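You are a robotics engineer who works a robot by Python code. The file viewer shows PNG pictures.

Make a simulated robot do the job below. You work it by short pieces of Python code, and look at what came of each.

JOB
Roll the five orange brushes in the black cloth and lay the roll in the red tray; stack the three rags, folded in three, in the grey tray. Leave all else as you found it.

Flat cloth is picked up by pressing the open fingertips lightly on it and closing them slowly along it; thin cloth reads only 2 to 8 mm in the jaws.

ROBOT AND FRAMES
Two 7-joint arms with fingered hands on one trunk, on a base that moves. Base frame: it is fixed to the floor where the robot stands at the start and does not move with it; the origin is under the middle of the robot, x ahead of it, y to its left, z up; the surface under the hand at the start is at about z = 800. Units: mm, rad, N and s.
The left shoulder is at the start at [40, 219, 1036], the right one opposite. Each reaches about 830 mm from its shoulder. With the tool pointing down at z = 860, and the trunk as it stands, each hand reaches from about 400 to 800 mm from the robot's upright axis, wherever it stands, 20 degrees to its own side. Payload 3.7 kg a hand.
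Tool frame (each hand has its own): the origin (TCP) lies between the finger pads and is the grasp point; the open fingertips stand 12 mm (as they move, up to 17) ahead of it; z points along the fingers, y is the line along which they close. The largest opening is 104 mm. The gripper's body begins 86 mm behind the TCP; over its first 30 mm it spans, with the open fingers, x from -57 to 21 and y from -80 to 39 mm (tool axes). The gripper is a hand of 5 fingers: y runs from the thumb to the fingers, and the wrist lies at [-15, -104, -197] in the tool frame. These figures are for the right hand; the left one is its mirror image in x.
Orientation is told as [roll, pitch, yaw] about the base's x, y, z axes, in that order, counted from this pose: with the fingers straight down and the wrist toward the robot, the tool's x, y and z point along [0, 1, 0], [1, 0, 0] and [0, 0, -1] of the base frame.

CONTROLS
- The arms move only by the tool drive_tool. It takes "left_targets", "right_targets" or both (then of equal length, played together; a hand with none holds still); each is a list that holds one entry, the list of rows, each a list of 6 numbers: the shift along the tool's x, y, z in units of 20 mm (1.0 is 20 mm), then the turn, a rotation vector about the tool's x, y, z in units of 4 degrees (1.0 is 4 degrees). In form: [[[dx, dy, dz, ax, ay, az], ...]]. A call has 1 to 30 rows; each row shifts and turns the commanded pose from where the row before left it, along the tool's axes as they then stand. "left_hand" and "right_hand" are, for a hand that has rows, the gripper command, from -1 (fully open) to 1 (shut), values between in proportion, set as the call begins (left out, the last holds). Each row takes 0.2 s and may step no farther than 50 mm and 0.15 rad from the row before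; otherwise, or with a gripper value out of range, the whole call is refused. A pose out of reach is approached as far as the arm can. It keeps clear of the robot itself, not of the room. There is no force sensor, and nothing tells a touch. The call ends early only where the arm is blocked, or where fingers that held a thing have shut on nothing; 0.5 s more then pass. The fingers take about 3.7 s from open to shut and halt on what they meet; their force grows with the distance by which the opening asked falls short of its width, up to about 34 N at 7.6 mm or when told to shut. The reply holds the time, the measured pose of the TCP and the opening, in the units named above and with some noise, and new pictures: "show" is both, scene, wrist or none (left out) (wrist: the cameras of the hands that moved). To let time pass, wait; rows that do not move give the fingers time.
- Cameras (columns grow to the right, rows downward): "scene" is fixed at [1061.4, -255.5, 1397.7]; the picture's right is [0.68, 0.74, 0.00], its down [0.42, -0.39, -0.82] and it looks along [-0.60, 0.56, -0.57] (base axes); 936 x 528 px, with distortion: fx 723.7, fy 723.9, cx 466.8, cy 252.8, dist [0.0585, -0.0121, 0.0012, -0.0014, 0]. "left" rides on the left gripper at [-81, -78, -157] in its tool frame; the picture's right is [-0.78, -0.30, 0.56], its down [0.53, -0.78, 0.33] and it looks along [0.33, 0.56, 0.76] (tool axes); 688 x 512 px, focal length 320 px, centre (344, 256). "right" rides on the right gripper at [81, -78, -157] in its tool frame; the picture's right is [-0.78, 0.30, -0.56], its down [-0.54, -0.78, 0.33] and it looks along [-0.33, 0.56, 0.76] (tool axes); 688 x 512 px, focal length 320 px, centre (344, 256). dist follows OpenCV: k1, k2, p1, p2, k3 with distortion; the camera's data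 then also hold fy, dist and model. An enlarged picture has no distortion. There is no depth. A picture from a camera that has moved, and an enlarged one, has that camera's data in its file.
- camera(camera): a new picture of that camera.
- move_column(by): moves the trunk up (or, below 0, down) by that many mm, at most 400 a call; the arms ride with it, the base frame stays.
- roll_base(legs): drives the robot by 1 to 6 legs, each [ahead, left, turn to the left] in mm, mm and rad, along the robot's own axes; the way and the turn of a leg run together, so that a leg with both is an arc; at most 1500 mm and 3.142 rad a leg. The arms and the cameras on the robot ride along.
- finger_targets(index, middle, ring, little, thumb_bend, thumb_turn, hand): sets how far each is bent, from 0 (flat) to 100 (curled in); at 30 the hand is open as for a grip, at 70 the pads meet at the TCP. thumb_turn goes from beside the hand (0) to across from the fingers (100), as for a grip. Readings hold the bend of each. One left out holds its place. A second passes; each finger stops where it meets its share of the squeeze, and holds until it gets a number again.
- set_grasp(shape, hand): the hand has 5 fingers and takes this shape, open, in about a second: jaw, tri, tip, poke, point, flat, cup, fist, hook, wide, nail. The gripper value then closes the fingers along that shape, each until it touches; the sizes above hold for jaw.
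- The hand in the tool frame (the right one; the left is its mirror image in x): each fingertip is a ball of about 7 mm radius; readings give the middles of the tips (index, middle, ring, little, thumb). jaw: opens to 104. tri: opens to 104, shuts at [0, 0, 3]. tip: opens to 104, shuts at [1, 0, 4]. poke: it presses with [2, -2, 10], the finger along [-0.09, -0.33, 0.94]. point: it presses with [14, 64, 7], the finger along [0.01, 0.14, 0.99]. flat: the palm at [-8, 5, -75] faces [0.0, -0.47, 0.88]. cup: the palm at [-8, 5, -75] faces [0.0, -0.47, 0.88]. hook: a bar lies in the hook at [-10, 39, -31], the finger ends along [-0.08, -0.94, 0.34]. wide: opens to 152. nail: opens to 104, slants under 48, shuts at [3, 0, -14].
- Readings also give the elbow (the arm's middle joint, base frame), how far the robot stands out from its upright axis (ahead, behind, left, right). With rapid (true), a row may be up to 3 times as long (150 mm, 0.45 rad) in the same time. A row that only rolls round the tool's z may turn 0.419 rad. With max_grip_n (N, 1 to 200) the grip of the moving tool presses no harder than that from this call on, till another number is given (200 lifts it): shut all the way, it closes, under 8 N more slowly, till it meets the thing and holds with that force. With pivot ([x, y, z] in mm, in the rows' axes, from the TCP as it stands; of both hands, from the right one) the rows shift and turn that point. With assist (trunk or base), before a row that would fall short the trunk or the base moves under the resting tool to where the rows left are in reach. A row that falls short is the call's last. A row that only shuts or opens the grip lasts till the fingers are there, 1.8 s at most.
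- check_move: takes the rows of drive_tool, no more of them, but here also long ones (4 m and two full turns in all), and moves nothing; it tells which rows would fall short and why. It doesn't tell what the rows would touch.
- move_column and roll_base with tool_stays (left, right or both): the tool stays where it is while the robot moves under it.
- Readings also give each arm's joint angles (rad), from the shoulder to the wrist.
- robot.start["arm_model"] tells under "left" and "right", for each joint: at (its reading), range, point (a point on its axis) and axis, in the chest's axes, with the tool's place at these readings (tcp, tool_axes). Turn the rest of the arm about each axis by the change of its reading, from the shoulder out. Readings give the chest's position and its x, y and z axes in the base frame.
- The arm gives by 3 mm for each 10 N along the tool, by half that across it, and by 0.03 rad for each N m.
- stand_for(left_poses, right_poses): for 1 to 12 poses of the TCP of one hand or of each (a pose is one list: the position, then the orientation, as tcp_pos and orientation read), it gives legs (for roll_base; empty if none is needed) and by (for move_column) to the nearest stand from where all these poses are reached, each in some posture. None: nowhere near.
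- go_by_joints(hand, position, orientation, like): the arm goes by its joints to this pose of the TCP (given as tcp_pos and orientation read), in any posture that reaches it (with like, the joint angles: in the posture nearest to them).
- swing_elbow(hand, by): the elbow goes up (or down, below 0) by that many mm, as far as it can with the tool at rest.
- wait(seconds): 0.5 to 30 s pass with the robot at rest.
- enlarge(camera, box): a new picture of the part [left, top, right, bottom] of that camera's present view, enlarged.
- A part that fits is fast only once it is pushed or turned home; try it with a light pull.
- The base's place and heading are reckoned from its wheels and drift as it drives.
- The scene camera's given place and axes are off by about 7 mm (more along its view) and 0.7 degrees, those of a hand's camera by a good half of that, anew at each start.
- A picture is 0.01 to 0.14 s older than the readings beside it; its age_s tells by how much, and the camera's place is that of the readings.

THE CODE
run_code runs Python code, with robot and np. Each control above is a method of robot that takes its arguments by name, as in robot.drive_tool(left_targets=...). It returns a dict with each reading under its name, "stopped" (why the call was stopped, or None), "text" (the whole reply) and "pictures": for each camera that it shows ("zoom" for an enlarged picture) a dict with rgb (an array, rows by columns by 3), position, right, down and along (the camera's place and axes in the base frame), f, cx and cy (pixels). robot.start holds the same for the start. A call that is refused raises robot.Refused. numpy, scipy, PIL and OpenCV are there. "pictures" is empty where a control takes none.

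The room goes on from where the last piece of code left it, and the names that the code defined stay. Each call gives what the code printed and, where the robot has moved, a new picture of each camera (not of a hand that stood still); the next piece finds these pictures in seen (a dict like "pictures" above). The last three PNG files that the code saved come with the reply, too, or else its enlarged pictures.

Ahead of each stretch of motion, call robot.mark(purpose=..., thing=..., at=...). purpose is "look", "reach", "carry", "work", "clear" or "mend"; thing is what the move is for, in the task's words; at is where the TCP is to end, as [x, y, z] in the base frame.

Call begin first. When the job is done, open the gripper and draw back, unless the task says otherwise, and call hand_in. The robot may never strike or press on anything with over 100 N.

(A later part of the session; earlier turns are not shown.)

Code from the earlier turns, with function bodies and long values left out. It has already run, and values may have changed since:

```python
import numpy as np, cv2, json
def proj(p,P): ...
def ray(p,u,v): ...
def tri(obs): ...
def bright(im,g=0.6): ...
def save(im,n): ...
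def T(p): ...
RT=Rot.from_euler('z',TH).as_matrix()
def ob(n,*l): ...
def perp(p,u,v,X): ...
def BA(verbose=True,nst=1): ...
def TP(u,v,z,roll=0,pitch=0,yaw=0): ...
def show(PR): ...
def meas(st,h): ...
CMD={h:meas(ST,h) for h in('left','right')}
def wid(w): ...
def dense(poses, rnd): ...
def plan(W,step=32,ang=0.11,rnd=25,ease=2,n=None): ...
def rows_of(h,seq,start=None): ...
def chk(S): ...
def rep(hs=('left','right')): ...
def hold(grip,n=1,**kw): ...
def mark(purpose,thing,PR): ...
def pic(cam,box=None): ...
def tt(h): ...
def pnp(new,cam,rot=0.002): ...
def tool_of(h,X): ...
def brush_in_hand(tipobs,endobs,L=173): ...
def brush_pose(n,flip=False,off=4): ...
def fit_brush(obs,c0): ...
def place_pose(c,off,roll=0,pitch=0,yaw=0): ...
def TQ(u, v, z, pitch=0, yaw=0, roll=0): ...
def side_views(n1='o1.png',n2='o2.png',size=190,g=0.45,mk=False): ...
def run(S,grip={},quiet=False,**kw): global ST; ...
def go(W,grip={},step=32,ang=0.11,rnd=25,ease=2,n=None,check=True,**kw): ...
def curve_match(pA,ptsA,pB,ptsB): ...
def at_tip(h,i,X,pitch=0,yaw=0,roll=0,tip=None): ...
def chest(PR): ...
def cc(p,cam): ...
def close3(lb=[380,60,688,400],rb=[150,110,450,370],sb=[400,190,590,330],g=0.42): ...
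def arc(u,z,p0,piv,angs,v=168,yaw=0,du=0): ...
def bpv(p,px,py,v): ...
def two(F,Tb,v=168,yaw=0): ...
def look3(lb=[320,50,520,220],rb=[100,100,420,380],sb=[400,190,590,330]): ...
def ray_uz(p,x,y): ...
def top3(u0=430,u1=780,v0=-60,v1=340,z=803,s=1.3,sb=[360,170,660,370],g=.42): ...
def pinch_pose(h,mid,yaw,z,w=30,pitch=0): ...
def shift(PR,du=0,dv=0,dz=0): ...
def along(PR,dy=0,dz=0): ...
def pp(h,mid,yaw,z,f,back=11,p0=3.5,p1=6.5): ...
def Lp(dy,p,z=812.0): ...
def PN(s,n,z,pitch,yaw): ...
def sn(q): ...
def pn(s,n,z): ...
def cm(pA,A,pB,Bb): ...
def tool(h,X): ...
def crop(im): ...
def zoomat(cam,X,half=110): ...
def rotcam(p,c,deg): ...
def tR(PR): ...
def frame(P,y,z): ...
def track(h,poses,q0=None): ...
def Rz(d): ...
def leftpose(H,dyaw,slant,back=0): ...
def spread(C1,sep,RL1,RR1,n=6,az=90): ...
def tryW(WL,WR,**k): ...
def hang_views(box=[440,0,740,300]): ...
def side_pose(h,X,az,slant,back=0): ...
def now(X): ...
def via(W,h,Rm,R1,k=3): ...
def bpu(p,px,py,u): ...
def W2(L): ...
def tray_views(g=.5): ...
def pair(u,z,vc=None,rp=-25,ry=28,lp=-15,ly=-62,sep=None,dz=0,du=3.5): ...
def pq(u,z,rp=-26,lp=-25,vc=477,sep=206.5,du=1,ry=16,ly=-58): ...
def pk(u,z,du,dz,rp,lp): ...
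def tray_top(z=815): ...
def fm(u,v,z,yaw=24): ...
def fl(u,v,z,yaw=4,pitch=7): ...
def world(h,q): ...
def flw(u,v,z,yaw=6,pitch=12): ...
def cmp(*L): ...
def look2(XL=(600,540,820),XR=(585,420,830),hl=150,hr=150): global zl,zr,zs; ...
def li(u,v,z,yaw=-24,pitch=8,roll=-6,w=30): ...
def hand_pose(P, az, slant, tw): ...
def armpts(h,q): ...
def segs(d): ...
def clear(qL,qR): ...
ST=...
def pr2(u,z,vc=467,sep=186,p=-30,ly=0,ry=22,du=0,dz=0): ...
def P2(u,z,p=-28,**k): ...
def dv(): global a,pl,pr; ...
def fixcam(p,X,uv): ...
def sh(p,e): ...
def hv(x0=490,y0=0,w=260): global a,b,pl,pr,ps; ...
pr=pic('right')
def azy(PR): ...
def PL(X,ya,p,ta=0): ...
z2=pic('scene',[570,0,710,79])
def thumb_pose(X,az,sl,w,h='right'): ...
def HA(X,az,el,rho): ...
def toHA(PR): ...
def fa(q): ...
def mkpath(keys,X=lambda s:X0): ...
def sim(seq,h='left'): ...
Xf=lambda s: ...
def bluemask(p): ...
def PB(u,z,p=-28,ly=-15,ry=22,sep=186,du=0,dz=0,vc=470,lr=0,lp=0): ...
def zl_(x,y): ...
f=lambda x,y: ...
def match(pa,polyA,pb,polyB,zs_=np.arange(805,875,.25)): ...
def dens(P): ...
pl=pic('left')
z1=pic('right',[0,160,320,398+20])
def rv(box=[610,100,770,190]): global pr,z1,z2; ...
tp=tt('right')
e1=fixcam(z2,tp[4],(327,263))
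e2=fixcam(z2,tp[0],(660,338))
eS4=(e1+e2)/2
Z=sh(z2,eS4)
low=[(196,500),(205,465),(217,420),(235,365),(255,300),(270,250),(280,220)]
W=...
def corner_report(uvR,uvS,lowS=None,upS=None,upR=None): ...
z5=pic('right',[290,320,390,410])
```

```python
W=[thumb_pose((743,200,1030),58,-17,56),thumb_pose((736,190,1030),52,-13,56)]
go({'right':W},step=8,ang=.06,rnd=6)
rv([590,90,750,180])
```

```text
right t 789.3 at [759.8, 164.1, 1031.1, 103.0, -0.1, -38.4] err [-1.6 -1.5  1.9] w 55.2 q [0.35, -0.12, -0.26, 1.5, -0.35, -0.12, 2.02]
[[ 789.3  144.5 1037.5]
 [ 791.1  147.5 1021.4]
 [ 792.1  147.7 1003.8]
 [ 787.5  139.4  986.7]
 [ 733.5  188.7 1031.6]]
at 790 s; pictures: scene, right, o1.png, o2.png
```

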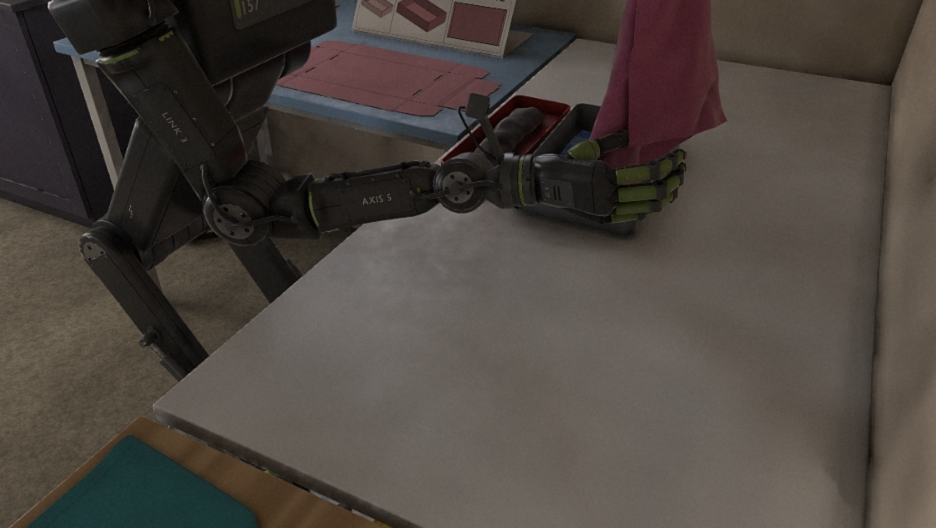

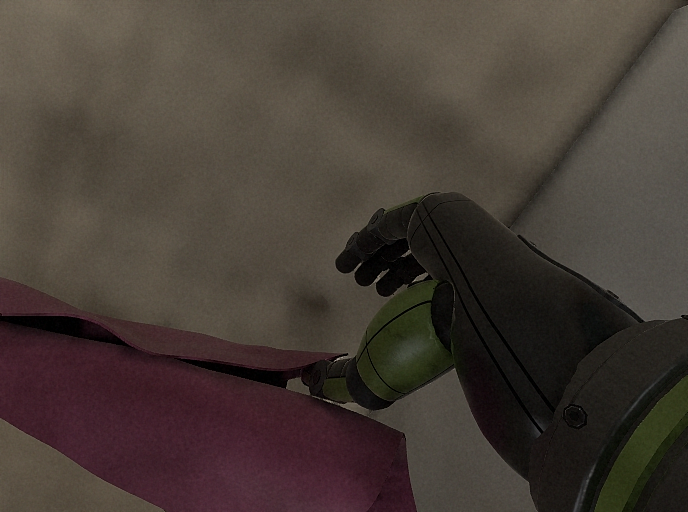

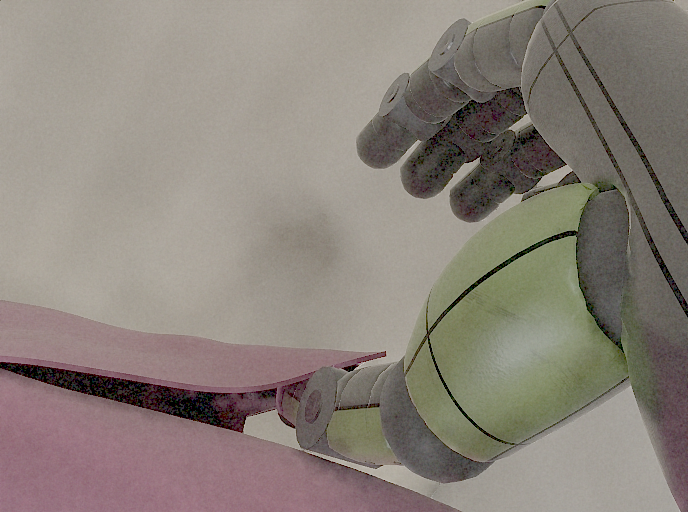

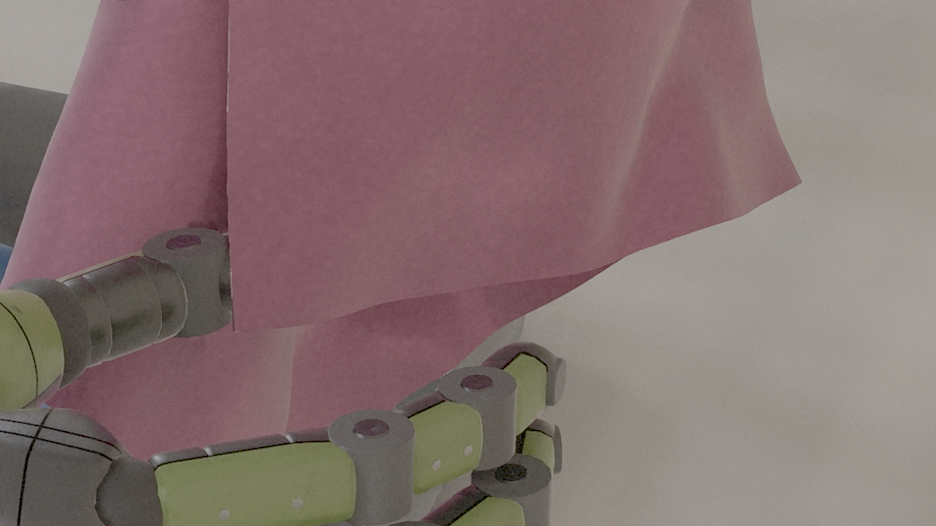

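```python
K=corner_report((386,355),(234,331),upS=[(231,280),(229,220),(227,150)],upR=[(386,355),(340,366),(290,383),(240,391),(170,386),(90,374),(0,360)])
Z=sh(z2,eS4)
for v in (178,181,184): print(bpv(Z,300,325,v).round(1),bpv(Z,390,302,v+15).round(1))
```

```text
corner [ 727.   167.3 1024.1] [1.1, 1.1] tool [ -2.8 -27.6 -19. ] thumb px [[300. 268.]
 [528. 389.]]
[231 280] [[724.0, 174.0, 1033.0]]
[229 220] [[720.0, 180.0, 1043.0]]
[227 150] [[716.0, 185.0, 1055.0]]
[ 737.7  178.  1024.4] [ 751.6  193.  1026.3]
[ 737.  181. 1023.] [ 751.1  196.  1024.9]
[ 736.4  184.  1021.5] [ 750.5  199.  1023.5]
at 790 s; pictures: none, as the robot has not moved
```

```python
seq=[]
for i in range(10):
    w=max(2,56-5.7*(i+1));f_=min(1,(i+1)/4)
    seq.append(thumb_pose(np.array([736,190,1030.])+f_*np.array([-1.5,1.5,7.5]),52,-13+4*(i+1)/10,w))
run({'right':seq+[seq[-1]]*3},{'right':0},max_grip_n=20)
rv([590,90,750,180]);print(ST['right_fingertips'])
```

```text
right t 793.6 at [737.4, 182.9, 1037.8, 99.3, 0.1, -38.3] err [-1.1 -0.8  0.9] w 0.0 q [0.35, -0.02, -0.44, 1.62, -0.62, -0.32, 2.38]
[[ 744.3  182.3 1045.6]
 [ 742.1  188.7 1028.3]
 [ 740.4  186.7 1010.8]
 [ 734.8  178.4  993.9]
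 [ 734.9  189.9 1039.9]]
[[7.1, 5.8, 5.0], [-10.6, 0.1, 5.8], [-27.4, 0.0, 0.4], [-42.5, 0.8, -12.2], [1.4, -6.3, 4.2]]
at 795 s; pictures: scene, right, o1.png, o2.png
```

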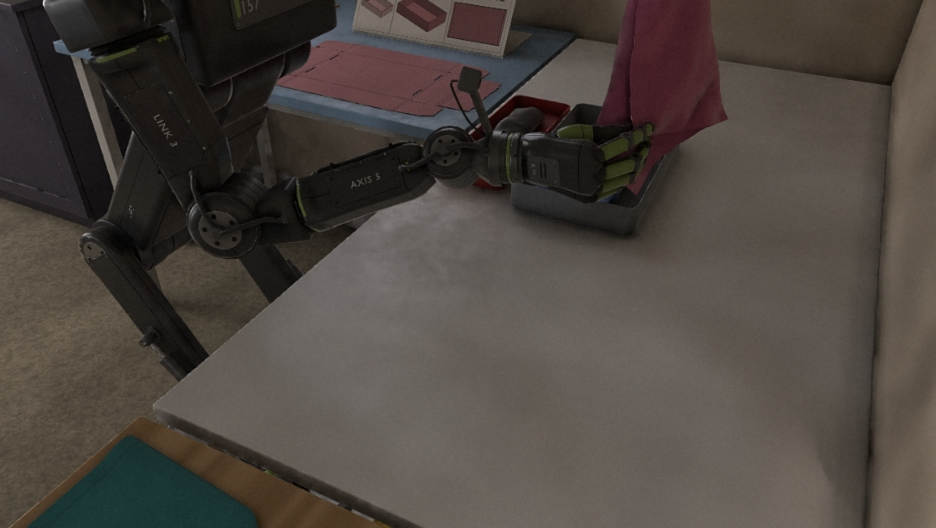

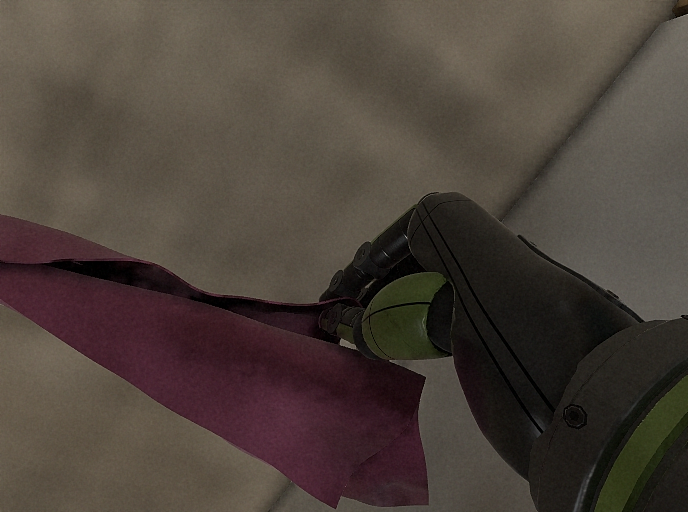

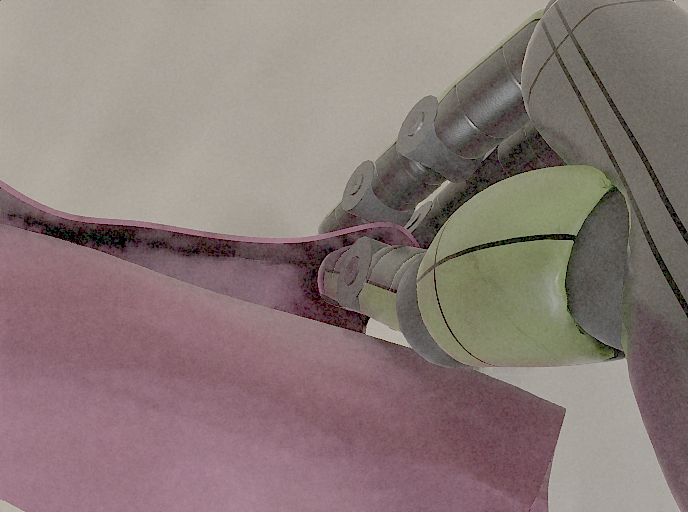

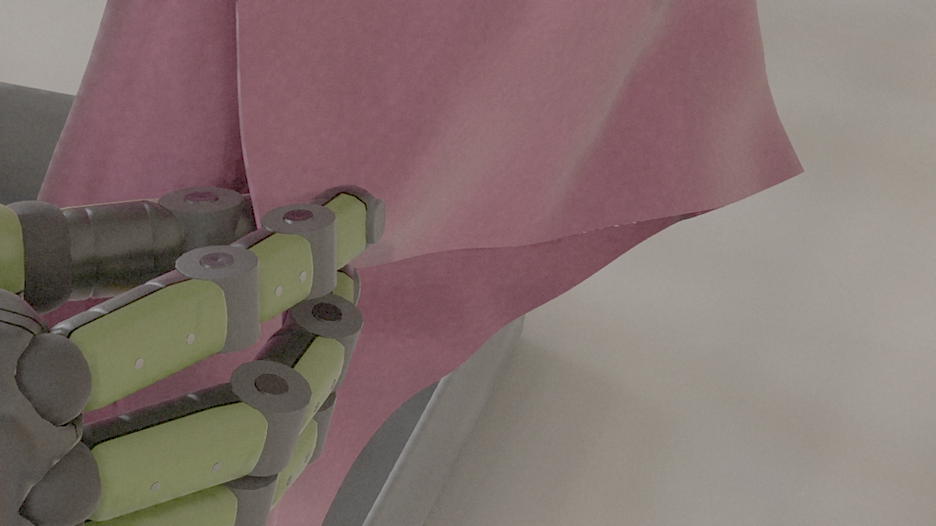

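```python
WL=[TP(732,250,1262,-6,-35,10),hand_pose((722,278,1235),-22,45,35),side_pose('left',(712,280,1175),-52,22),side_pose('left',(702,240,1115),-52,0),side_pose('left',(692,168,1068),-45,-28)]
WR=[side_pose('right',(728,140,1072),58,2),side_pose('right',(715,100,1120),66,22),TP(708,70,1190,32,-22,10),TP(712,72,1245,8,-33,2),TP(718,88,1272,0,-37,-14)]
S,t=tryW(WL,WR,ang=.12);print(len(S['left']),t)
Q,w,st=sim(S['left']);Q2,w2,st2=sim(S['right'],'right');print(w,st,w2,st2,Q[-1].round(2),Q2[-1].round(2))
for i in range(0,len(S['left']),2):print(i,round(np.linalg.norm(S['left'][i][0]-S['right'][i][0])),clear(Q[i+1],Q2[i+1])[0],Q2[i+1][4:].round(2),Q[i+1][4:].round(2))
```

```text
23 left hand would fall short: row 15, 16, 17, 18, 19, 20, 21, 22, 23 (row 15: joint 5 at its end (1 is at the shoulder); short by 7.0 mm and 0.035 rad; another posture of t
0.14798919997280377 0.8029766541111558 0.0006960508951147285 0.250276317415676 [ 0.13 -0.37 -0.22  1.62 -2.8  -0.18 -1.98] [ 1.85  0.4  -1.36  1.72  0.56 -1.7   1.33]
0 234 (251, 'cam', 'cam') [-0.52 -0.39  2.36] [-2.35  1.48 -1.62]
2 218 (219, 'cam', 'cam') [-0.08 -0.63  2.27] [-2.37  1.36 -1.59]
4 209 (206, 'cam', 'cam') [ 0.35 -0.78  2.11] [-2.49  1.29 -1.4 ]
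6 207 (218, 'cam', 'cam') [ 0.68 -0.82  1.86] [-2.58  1.23 -1.19]
8 201 (234, 'cam', 'cam') [ 0.88 -0.78  1.56] [-2.58  1.18 -1.01]
10 201 (256, 'cam', 'cam') [ 1.08 -0.78  1.24] [-2.6   1.12 -0.82]
12 208 (283, 'cam', 'cam') [ 1.25 -0.83  0.92] [-2.64  1.04 -0.62]
14 203 (278, 'cam', 'cam') [ 1.04 -0.99  1.02] [-2.83  1.03 -0.75]
16 207 (262, 'cam', 'cam') [ 0.83 -1.2   1.14] [-2.83  0.98 -2.2 ]
18 208 (245, 'cam', 'cam') [ 0.68 -1.42  1.23] [-2.83  0.55 -2.1 ]
20 213 (270, 'cam', 'cam') [ 0.6  -1.61  1.3 ] [-2.83  0.07 -2.  ]
22 221 (296, 'cam', 'cam') [ 0.56 -1.7   1.33] [-2.8  -0.18 -1.98]
at 799 s; pictures: scene
```

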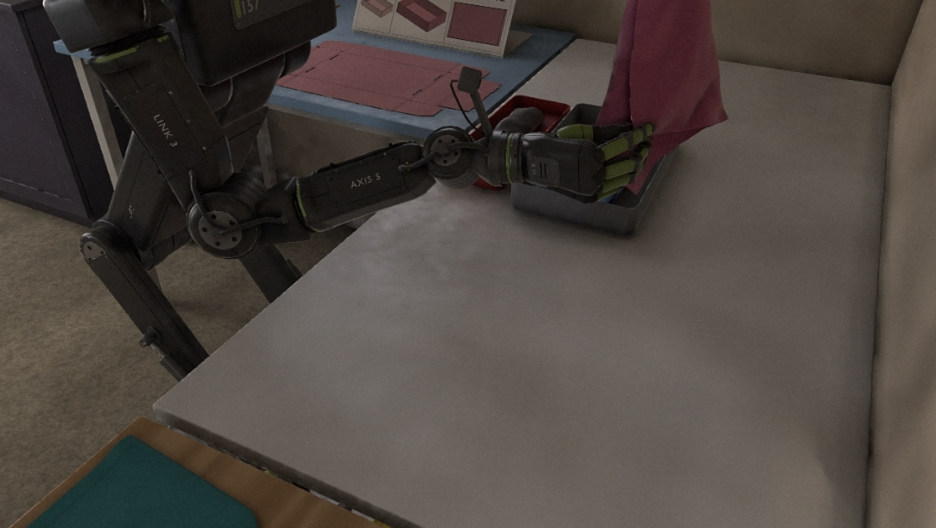

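```python
import itertools
out=[]
for a3,a4,s4,a5,s5,u5 in itertools.product((-65,-80),(-70,-85),(5,-10),(-52,-62),(-15,-25),(715,735)):
    WL=[TP(732,250,1262,-6,-35,10),hand_pose((726,278,1235),-28,45,35),side_pose('left',(720,280,1175),a3,24),side_pose('left',((720+u5)/2,240,1115),a4,s4),side_pose('left',(u5,170,1068),a5,s5)]
    S=plan({'left':WL},ang=.12);Q,w,st=sim(S['left']);t=chk(S)['text']
    out.append((t.startswith('every'),round(w,2),round(st,2),a3,a4,s4,a5,s5,u5,len(Q),Q[-1].round(2).tolist()))
for o in sorted(out,key=lambda o:(not o[0],o[1],o[2]))[:25]:print(o)
```

```text
(True, np.float64(0.0), np.float64(0.24), -65, -85, -10, -52, -25, 735, 26, [0.3, -0.24, -0.23, 1.51, -2.83, -0.07, -1.78])
(True, np.float64(0.0), np.float64(0.25), -65, -85, -10, -52, -25, 715, 26, [0.23, -0.25, -0.24, 1.59, -2.83, -0.05, -1.8])
(True, np.float64(0.0), np.float64(0.25), -65, -85, -10, -62, -25, 715, 24, [0.32, -0.02, -0.37, 1.57, -2.83, -0.04, -1.51])
(True, np.float64(0.0), np.float64(0.25), -65, -85, -10, -62, -25, 735, 24, [0.38, -0.01, -0.38, 1.49, -2.83, -0.07, -1.48])
(True, np.float64(0.0), np.float64(0.28), -80, -85, 5, -52, -25, 715, 24, [1.13, 0.41, -1.72, 1.59, -0.94, -1.23, -2.39])
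(True, np.float64(0.0), np.float64(0.29), -65, -85, -10, -62, -15, 735, 24, [0.38, 0.0, -0.36, 1.61, -2.83, 0.18, -1.57])
(True, np.float64(0.0), np.float64(0.29), -80, -85, 5, -62, -15, 715, 22, [1.27, 0.53, -1.81, 1.69, -0.85, -0.99, -2.39])
(True, np.float64(0.0), np.float64(0.3), -65, -70, -10, -62, -25, 735, 22, [0.38, -0.01, -0.38, 1.49, -2.83, -0.07, -1.48])
(True, np.float64(0.0), np.float64(0.3), -65, -85, -10, -62, -15, 715, 24, [0.32, -0.01, -0.34, 1.69, -2.83, 0.21, -1.6])
(True, np.float64(0.0), np.float64(0.31), -65, -70, -10, -62, -25, 715, 22, [0.32, -0.02, -0.37, 1.57, -2.83, -0.04, -1.5])
(True, np.float64(0.0), np.float64(0.32), -65, -70, -10, -62, -15, 735, 22, [0.38, 0.0, -0.36, 1.61, -2.83, 0.18, -1.57])
(True, np.float64(0.0), np.float64(0.32), -65, -85, -10, -52, -15, 715, 25, [0.21, -0.32, -0.16, 1.71, -2.83, 0.22, -1.98])
(True, np.float64(0.0), np.float64(0.32), -65, -85, -10, -52, -15, 735, 25, [0.28, -0.31, -0.15, 1.63, -2.83, 0.2, -1.96])
(True, np.float64(0.0), np.float64(0.32), -80, -85, 5, -62, -25, 735, 24, [1.07, 0.45, -1.59, 1.49, -1.13, -0.93, -2.2])
(True, np.float64(0.0), np.float64(0.33), -65, -70, -10, -62, -15, 715, 22, [0.32, -0.01, -0.34, 1.69, -2.83, 0.21, -1.6])
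(True, np.float64(0.0), np.float64(0.33), -65, -85, 5, -62, -25, 715, 24, [0.32, -0.02, -0.37, 1.57, -2.83, -0.04, -1.5])
(True, np.float64(0.0), np.float64(0.33), -80, -85, 5, -52, -25, 735, 24, [1.13, 0.39, -1.7, 1.51, -0.94, -1.18, -2.35])
(True, np.float64(0.0), np.float64(0.35), -65, -70, 5, -62, -25, 715, 22, [0.32, -0.02, -0.37, 1.57, -2.83, -0.04, -1.5])
(True, np.float64(0.0), np.float64(0.35), -65, -70, 5, -62, -25, 735, 22, [0.38, -0.01, -0.38, 1.49, -2.83, -0.07, -1.48])
(True, np.float64(0.0), np.float64(0.35), -65, -85, 5, -62, -15, 715, 23, [0.32, -0.01, -0.34, 1.69, -2.83, 0.21, -1.6])
(True, np.float64(0.0), np.float64(0.35), -65, -85, 5, -62, -25, 735, 24, [0.38, -0.01, -0.38, 1.49, -2.83, -0.07, -1.48])
(True, np.float64(0.0), np.float64(0.35), -80, -85, 5, -52, -15, 735, 24, [1.26, 0.44, -1.8, 1.63, -0.72, -1.16, -2.51])
(True, np.float64(0.0), np.float64(0.35), -80, -85, -10, -52, -15, 735, 25, [0.9, 0.43, -1.31, 1.63, -0.88, -0.9, -2.79])
(True, np.float64(0.0), np.float64(0.35), -80, -85, -10, -62, -25, 715, 24, [0.96, 0.48, -1.46, 1.58, -1.17, -0.88, -2.31])
(True, np.float64(0.0), np.float64(0.36), -80, -70, -10, -62, -25, 735, 23, [0.38, -0.01, -0.38, 1.49, -2.83, -0.07, -1.48])
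at 810 s; pictures: scene
```

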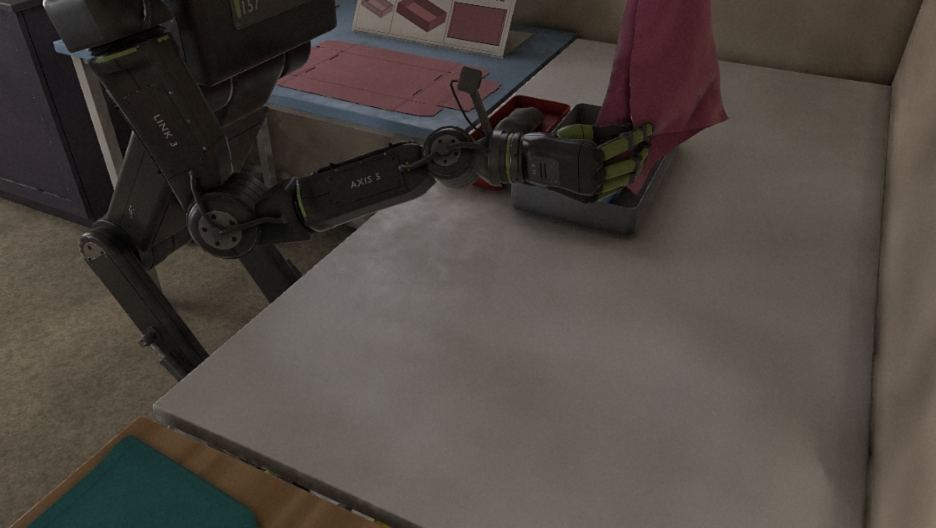

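```python
WL=[TP(732,250,1262,-6,-35,10),hand_pose((726,278,1238),-28,45,35),side_pose('left',(720,284,1190),-68,24)]
WR=[side_pose('right',(728,140,1074),58,2),side_pose('right',(715,100,1130),66,22),TP(708,70,1215,26,-26,8)]
S,t=tryW(WL,WR,ang=.12);print(len(S['left']),t,[round(np.linalg.norm(a_[0]-b_[0])) for a_,b_ in zip(S['left'],S['right'])])
mark('work','pink rag',WR[-1])
go({'left':WL,'right':WR},ang=.12)
robot.wait(seconds=0.8)
hv(480,0,300)
```

```text
15 every row is in reach [233, 225, 216, 209, 206, 206, 205, 202, 200, 201, 202, 205, 210, 214, 216]
left t 814.6 at [717.7, 284.5, 1190.2, -66.2, -0.3, 21.9] err [-2.3  0.5  0.2] w 0.0 q [1.62, 0.94, -1.44, 1.88, -2.23, 0.65, -1.05]
right t 814.6 at [705.8, 68.4, 1215.6, 26.2, -26.0, 7.9] err [-2.2 -1.6  0.6] w 0.0 q [1.49, 0.81, -1.04, 1.8, 1.11, -0.97, 0.94]
at 816 s; pictures: scene, right, left, o1.png, o2.png
```

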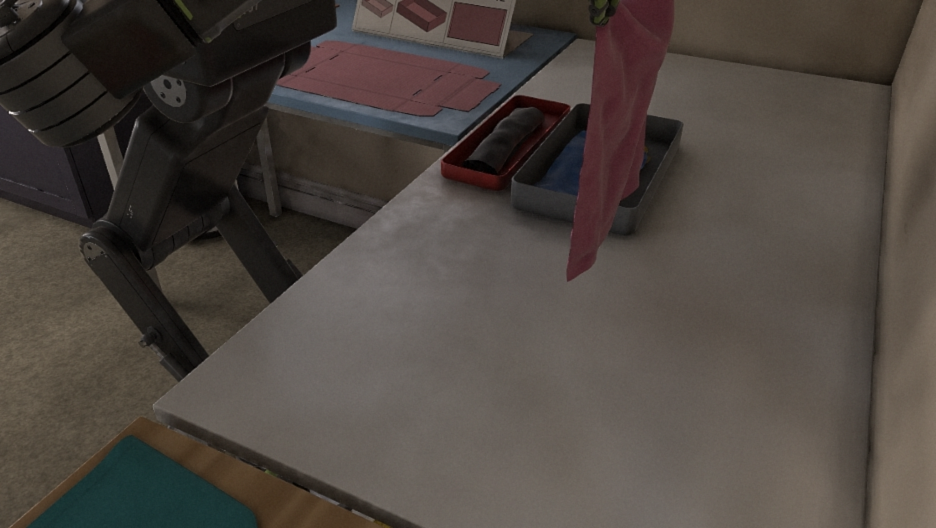

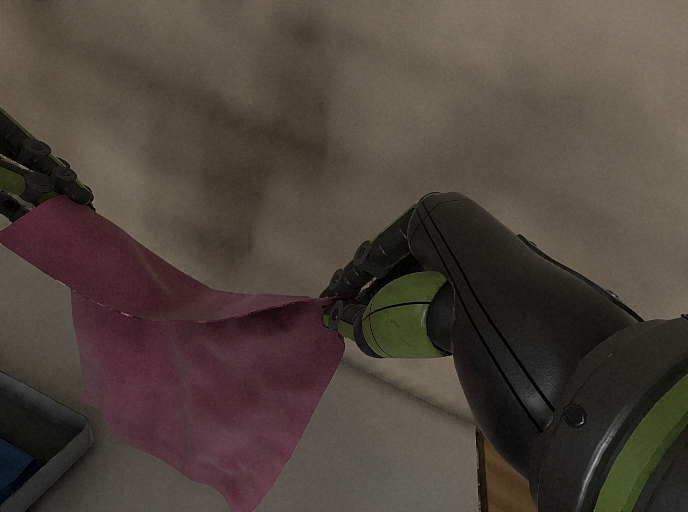

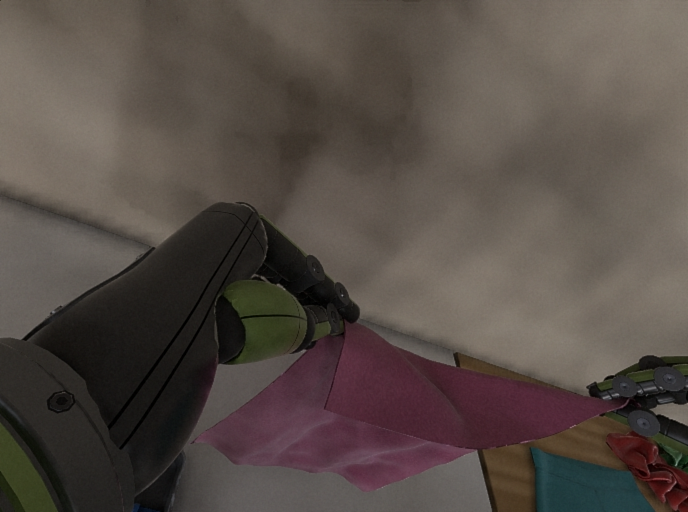

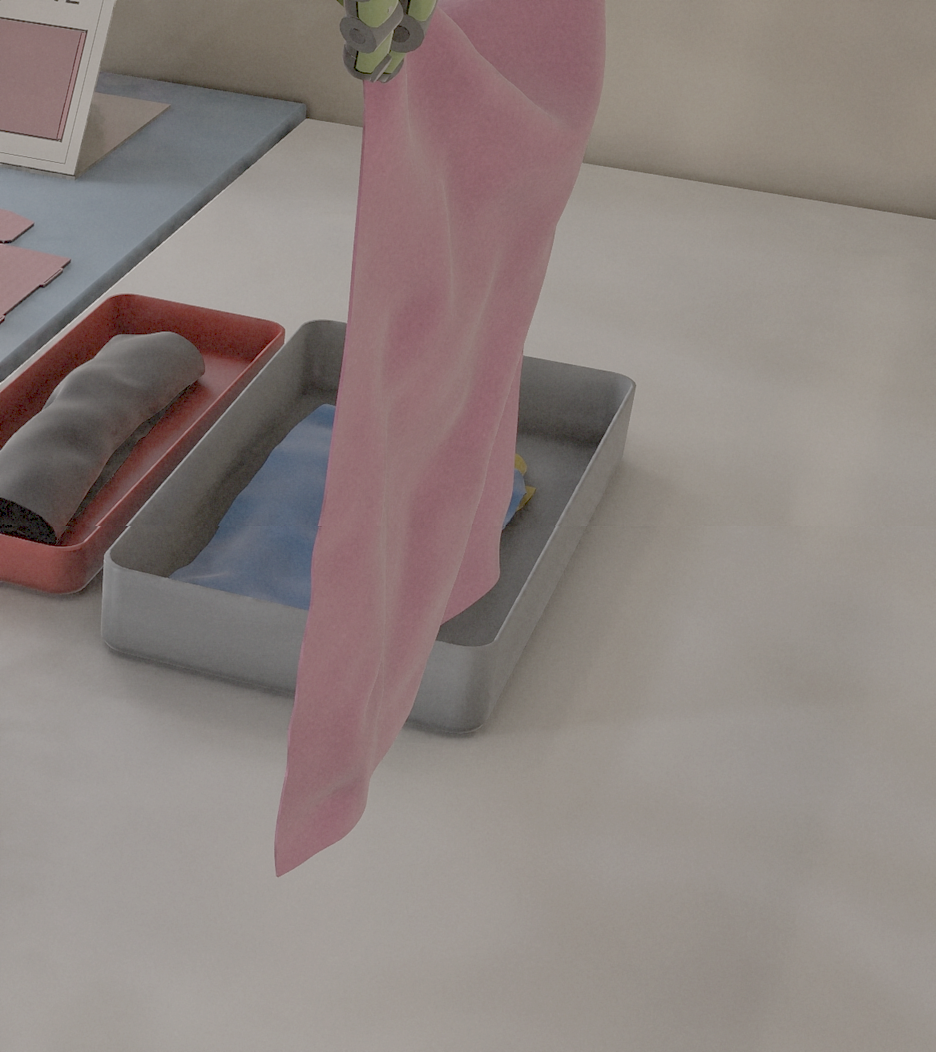

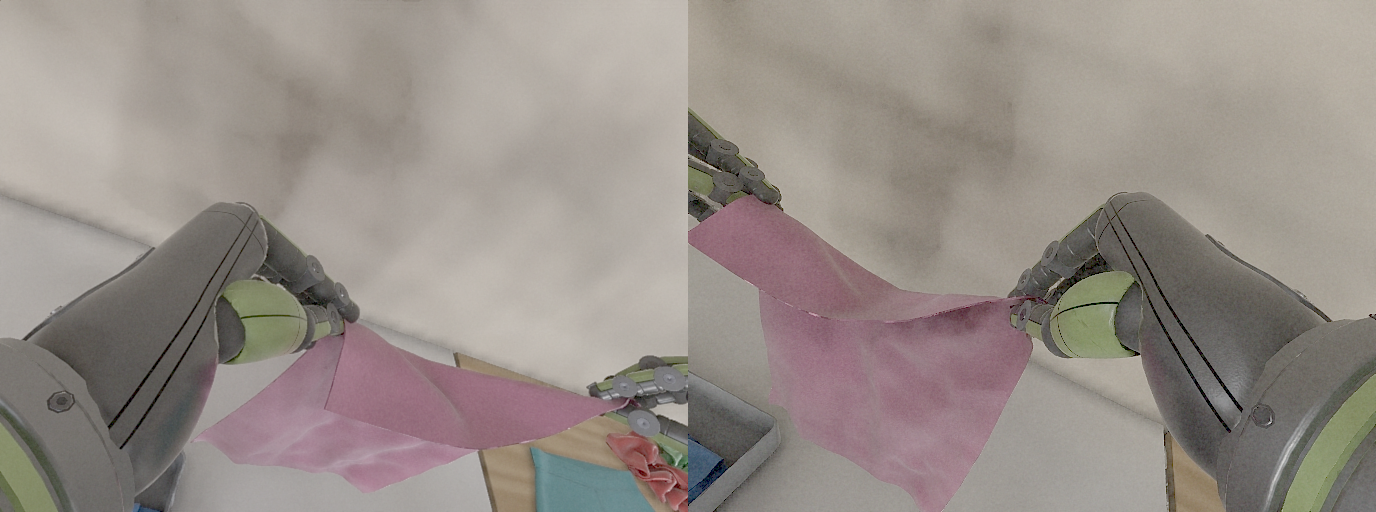

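```python
WL=[side_pose('left',(724,240,1122),-85,-8),side_pose('left',(738,152,1066),-52,-24)]
WR=[TP(710,76,1256,10,-33,0),TP(715,108,1284,0,-39,-14)]
S,t=tryW(WL,WR,ang=.11);print(len(S['left']),t,[round(np.linalg.norm(a_[0]-b_[0])) for a_,b_ in zip(S['left'],S['right'])])
Q,w,st=sim(S['left']);Q2,w2,st2=sim(S['right'],'right');print(w,st,Q[-1].round(2),min(clear(a_,b_)[0] for a_,b_ in zip(Q[::2],Q2[::2])))
assert t.startswith('every')
mark('work','pink rag',WL[-1])
go({'left':WL,'right':WR},ang=.11)
robot.wait(seconds=0.8)
hv(480,0,300)
```

```text
14 every row is in reach [214, 211, 207, 205, 206, 208, 210, 207, 205, 205, 209, 215, 221, 224]
0.0009014317056154919 0.291579748999822 [ 0.31 -0.28 -0.23  1.47 -2.83 -0.07 -1.83] (272, 'cam', 'cam')
left t 820.9 at [736.7, 152.0, 1066.6, -114.5, -0.2, 37.8] err [-1.3 -0.   0.6] w 0.0 q [0.8, 0.3, -1.22, 1.48, -1.18, -0.88, -2.57]
right t 820.9 at [713.3, 106.7, 1284.8, -0.0, -38.8, -14.1] err [-1.7 -1.3  0.8] w 0.0 q [1.83, 0.34, -1.3, 1.7, 0.5, -1.75, 1.29]
at 823 s; pictures: scene, right, left, o1.png, o2.png
```

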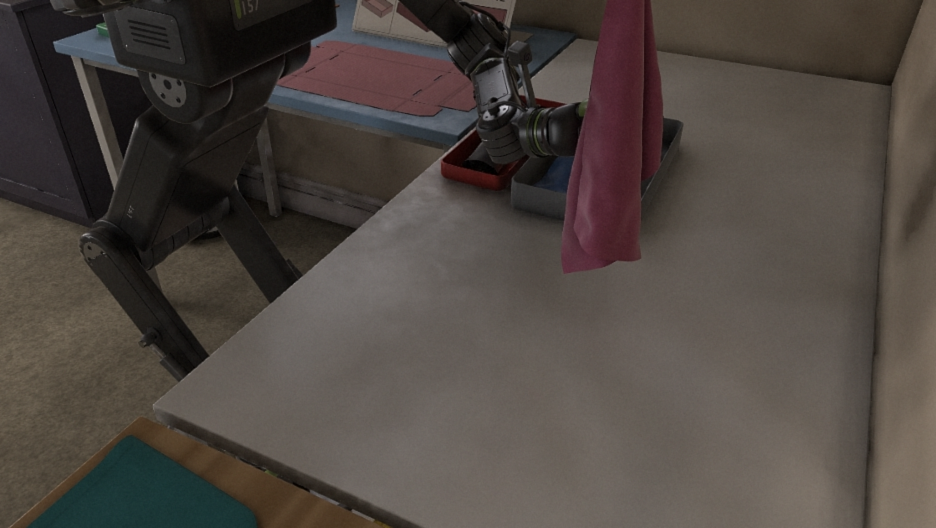

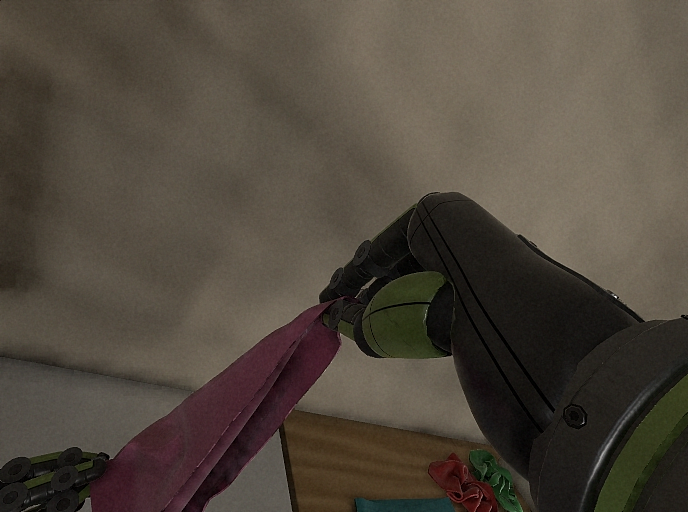

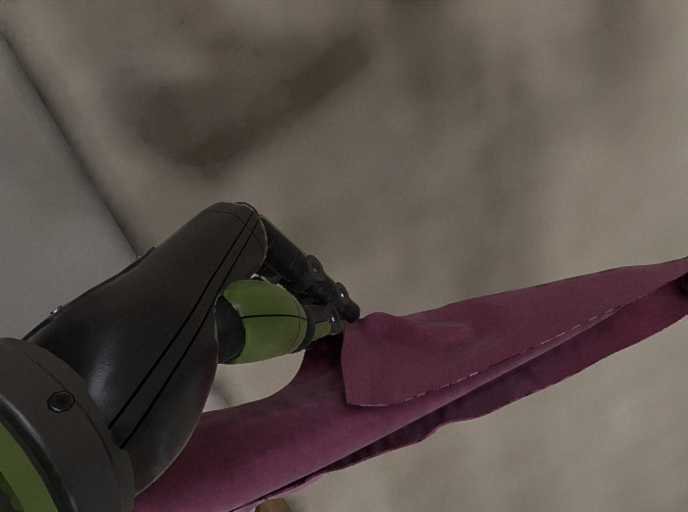

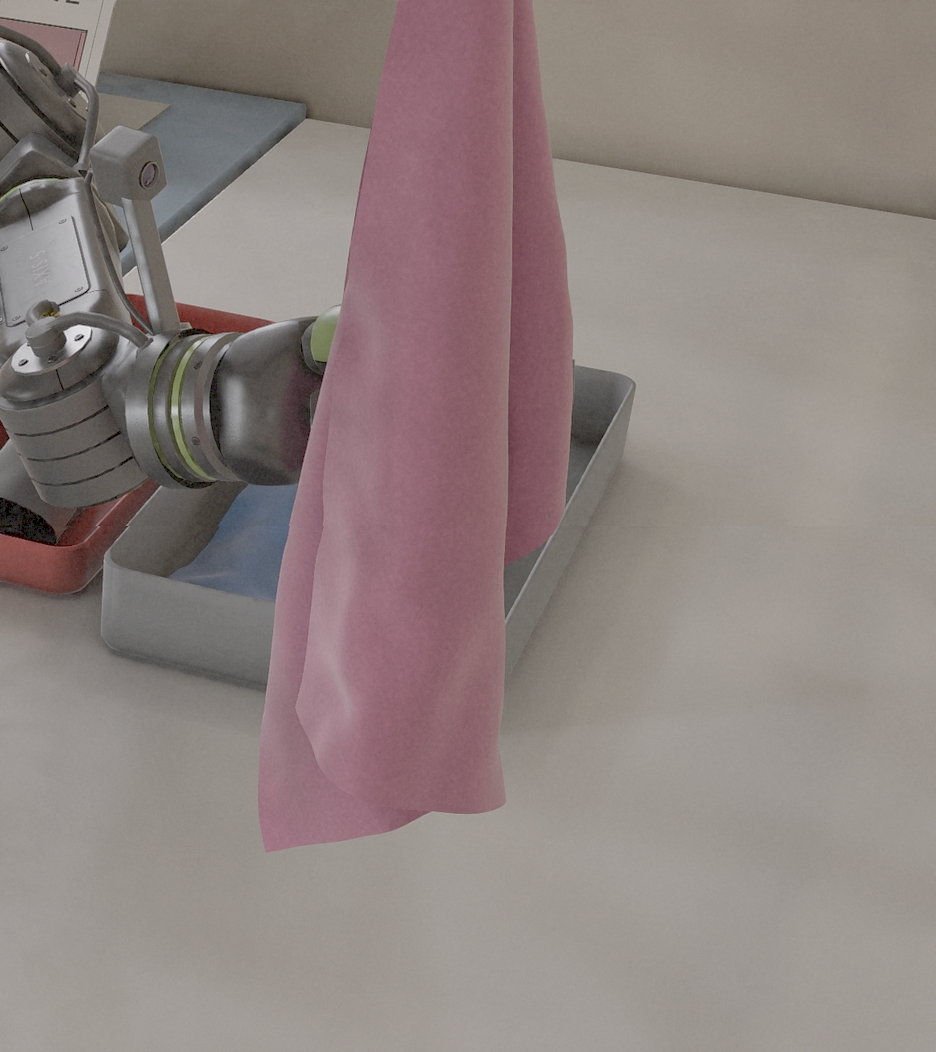

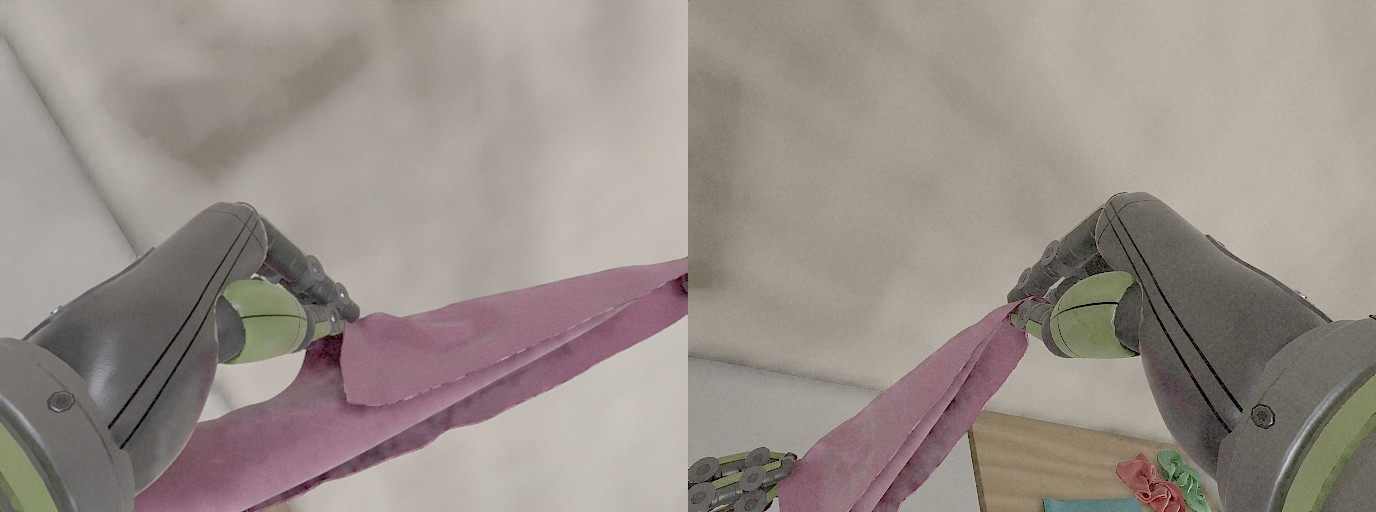

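```python
z3=pic('left',[270,280,470,429]);save(cv2.resize(bright(z3['rgb'],.4),None,fx=1.4,fy=1.4),'o1.png')
z1=pic('right',[0,380,240,512]);save(bright(z1['rgb'],.35),'o2.png')
tp=tt('left');print(tp.round(1),pl['position'].round())
o,d=ray(pl,348,405)
for s in (130,140,150,160,170,180,190): X=o+d*s;print(s,X.round(),round(np.linalg.norm(X-(tp[0]+tp[4])/2)),round(np.linalg.norm(X-tt('right')[4])),proj(pr,X).round())
```

```text
[[ 738.9  152.8 1073.7]
 [ 750.5  148.9 1059.8]
 [ 743.5  143.1 1042. ]
 [ 742.   147.4 1022.7]
 [ 740.7  149.9 1063.4]] [ 566.  243. 1080.]
130 [ 662.  157. 1064.] 78 229 [[ 51. 626.]]
140 [ 670.  151. 1062.] 70 227 [[ 70. 606.]]
150 [ 677.  144. 1061.] 63 226 [[ 87. 588.]]
160 [ 685.  138. 1060.] 57 225 [[102. 572.]]
170 [ 692.  131. 1059.] 53 225 [[115. 558.]]
180 [ 700.  124. 1057.] 50 225 [[128. 545.]]
190 [ 707.  118. 1056.] 49 225 [[140. 532.]]
at 823 s; pictures: o1.png, o2.png
```

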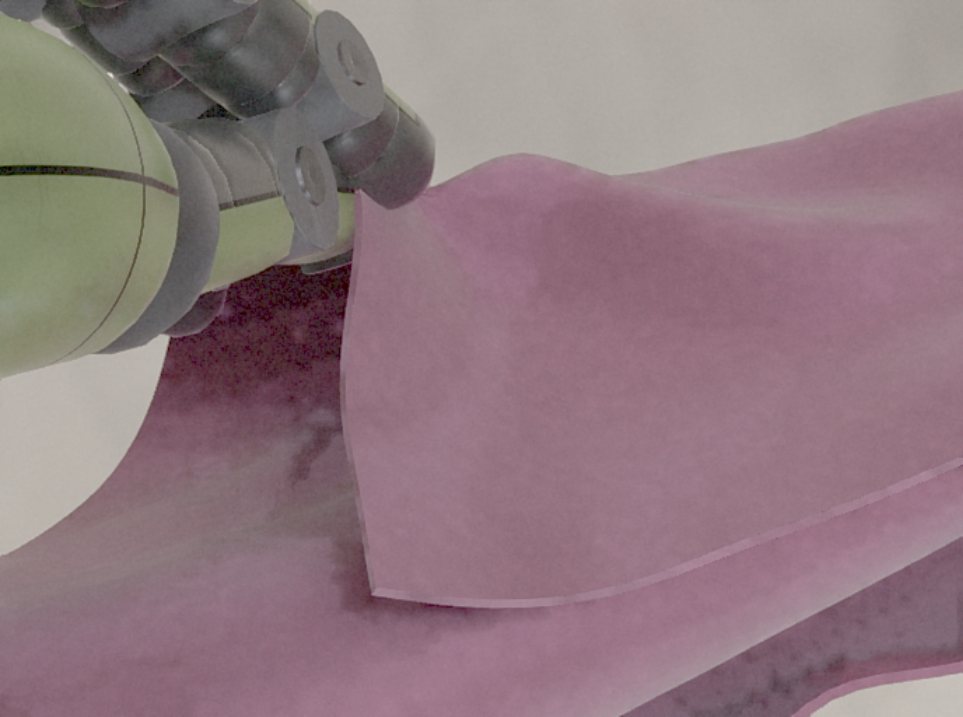

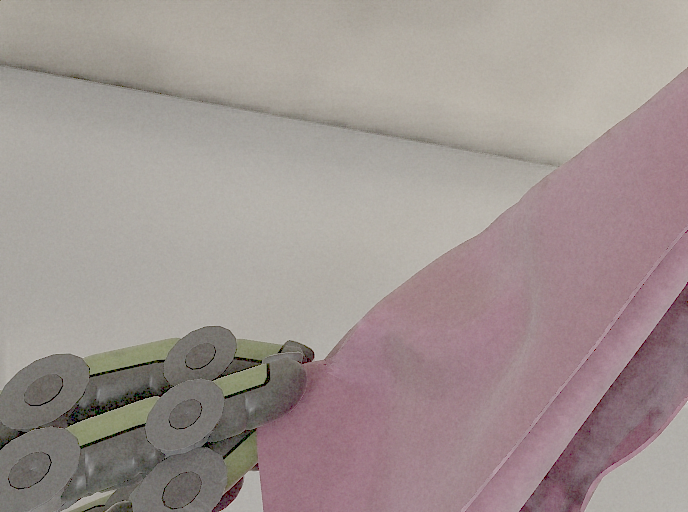

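```python
XL=np.array([735,155,1066.])
for sl in (-40,-24,-5):
  for tw in (50,90,120,150):
    ok=[]
    for az in (-40,-28,-16,-4,8,20):
        S=plan({'left':[hand_pose(XL,az,sl,tw)]});t=chk(S)['text']
        if t.startswith('every'): ok.append(az)
    print('left',sl,tw,ok)
for X in [(715,108,1284),(715,60,1284),(690,108,1284)]:
  for p in (30,39,48):
    ok=[]
    for ta in (-30,-45,-60,-75,-90):
        S=plan({'right':[PL(X,ta,p,ta)]});t=chk(S)['text']
        if t.startswith('every'): ok.append(ta)
    print('right',X,p,ok)
```

```text
left -40 50 [-40, -28]
left -40 90 [-40, -28, -16, -4]
left -40 120 [-40, -28, -16, -4, 8]
left -40 150 [-40, -28, -16, -4, 8, 20]
left -24 50 [-40, -28, -16, -4]
left -24 90 [-40, -28, -16, -4, 8]
left -24 120 [-40, -28, -16, -4, 8]
left -24 150 [-40, -28, -16, -4, 8, 20]
left -5 50 [-40, -28, -16, -4]
left -5 90 [-40, -28, -16, -4, 8]
left -5 120 [-40, -28, -16, -4, 8, 20]
left -5 150 [-40, -28, -16, -4, 8, 20]
right (715, 108, 1284) 30 [-30, -45, -60]
right (715, 108, 1284) 39 [-30, -45, -60]
right (715, 108, 1284) 48 [-30, -45, -60]
right (715, 60, 1284) 30 [-30, -45, -60, -75]
right (715, 60, 1284) 39 [-30, -45, -60, -75]
right (715, 60, 1284) 48 [-30, -45, -60, -75]
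right (690, 108, 1284) 30 [-30, -45, -60]
right (690, 108, 1284) 39 [-30, -45, -60]
right (690, 108, 1284) 48 [-30, -45, -60]
at 823 s; pictures: scene
```

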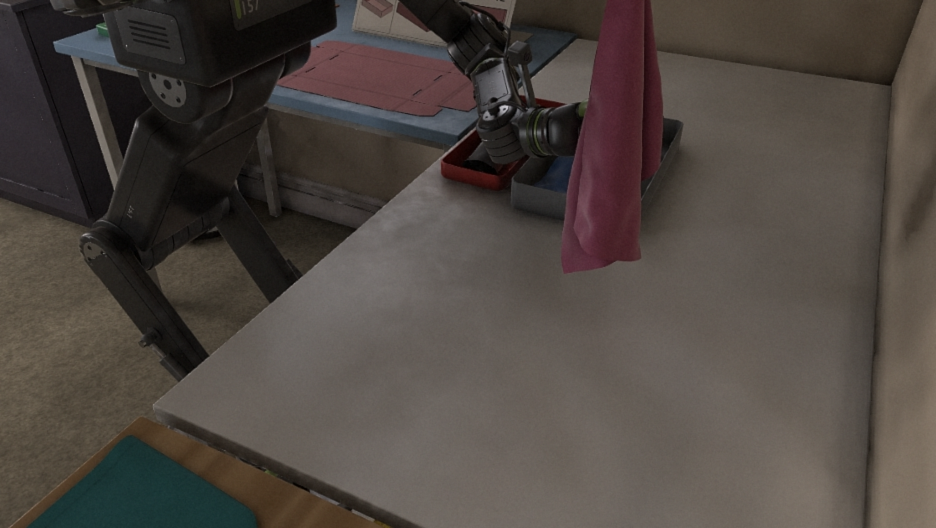

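```python
def thumbL(X,az,sl,w,tw=90):
    P,R=hand_pose(X,az,sl,tw);return (P-R@np.array([0.4,-(w/2+7),3.7]),R)
X0=np.array([741.5,149,1064.])
seq=[];N=11
for i in range(N):
    w=min(36,max(-8,-10+5.7*(i+1)));f_=np.clip((i-1)/(N-2),0,1);f_=f_*f_*(3-2*f_);g_=min(1,(i+1)/4)
    seq.append(thumbL(X0+np.array([2.5,-2.5,1])*g_,-52+24*f_,-24-16*min(1,1.5*f_),w))
print([show(p) for p in seq[:2]],show(CMD['left']),chk({'left':seq})['text'][:30])
mark('reach','pink rag',hand_pose((710,165,1062),-12,-35,90))
run({'left':seq},{'left':36})
def lv():
    global pl,z3,z1
    pl=pic('left');z3=pic('left',[250,250,490,429]);z1=pic('right',[0,380,240,512+0])
    save(cv2.resize(bright(z3['rgb'],.4),None,fx=1.3,fy=1.3),'o1.png');save(bright(z1['rgb'],.35),'o2.png');print(tt('left').round(1),pl['position'].round())
lv()
```

```text
[[743.8, 154.2, 1063.1, -114.0, 0.0, 38.0], [746.6, 155.3, 1063.4, -114.0, 0.0, 38.0]] [738.0, 152.0, 1066.0, -114.0, 0.0, 38.0] every row is in reach
left fin
left t 825.5 at [752.4, 169.6, 1064.0, -130.3, 0.0, 62.0] err [-0.6 -0.4  1.1] w 36.0 q [0.82, -0.03, -1.22, 0.98, -1.42, -1.37, -2.35]
[[ 763.7  193.  1071.3]
 [ 773.2  187.5 1058.1]
 [ 780.5  183.7 1042.1]
 [ 782.4  185.1 1023.3]
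 [ 741.9  145.6 1065.7]] [ 562.  181. 1029.]
at 826 s; pictures: scene, left, o1.png, o2.png
```

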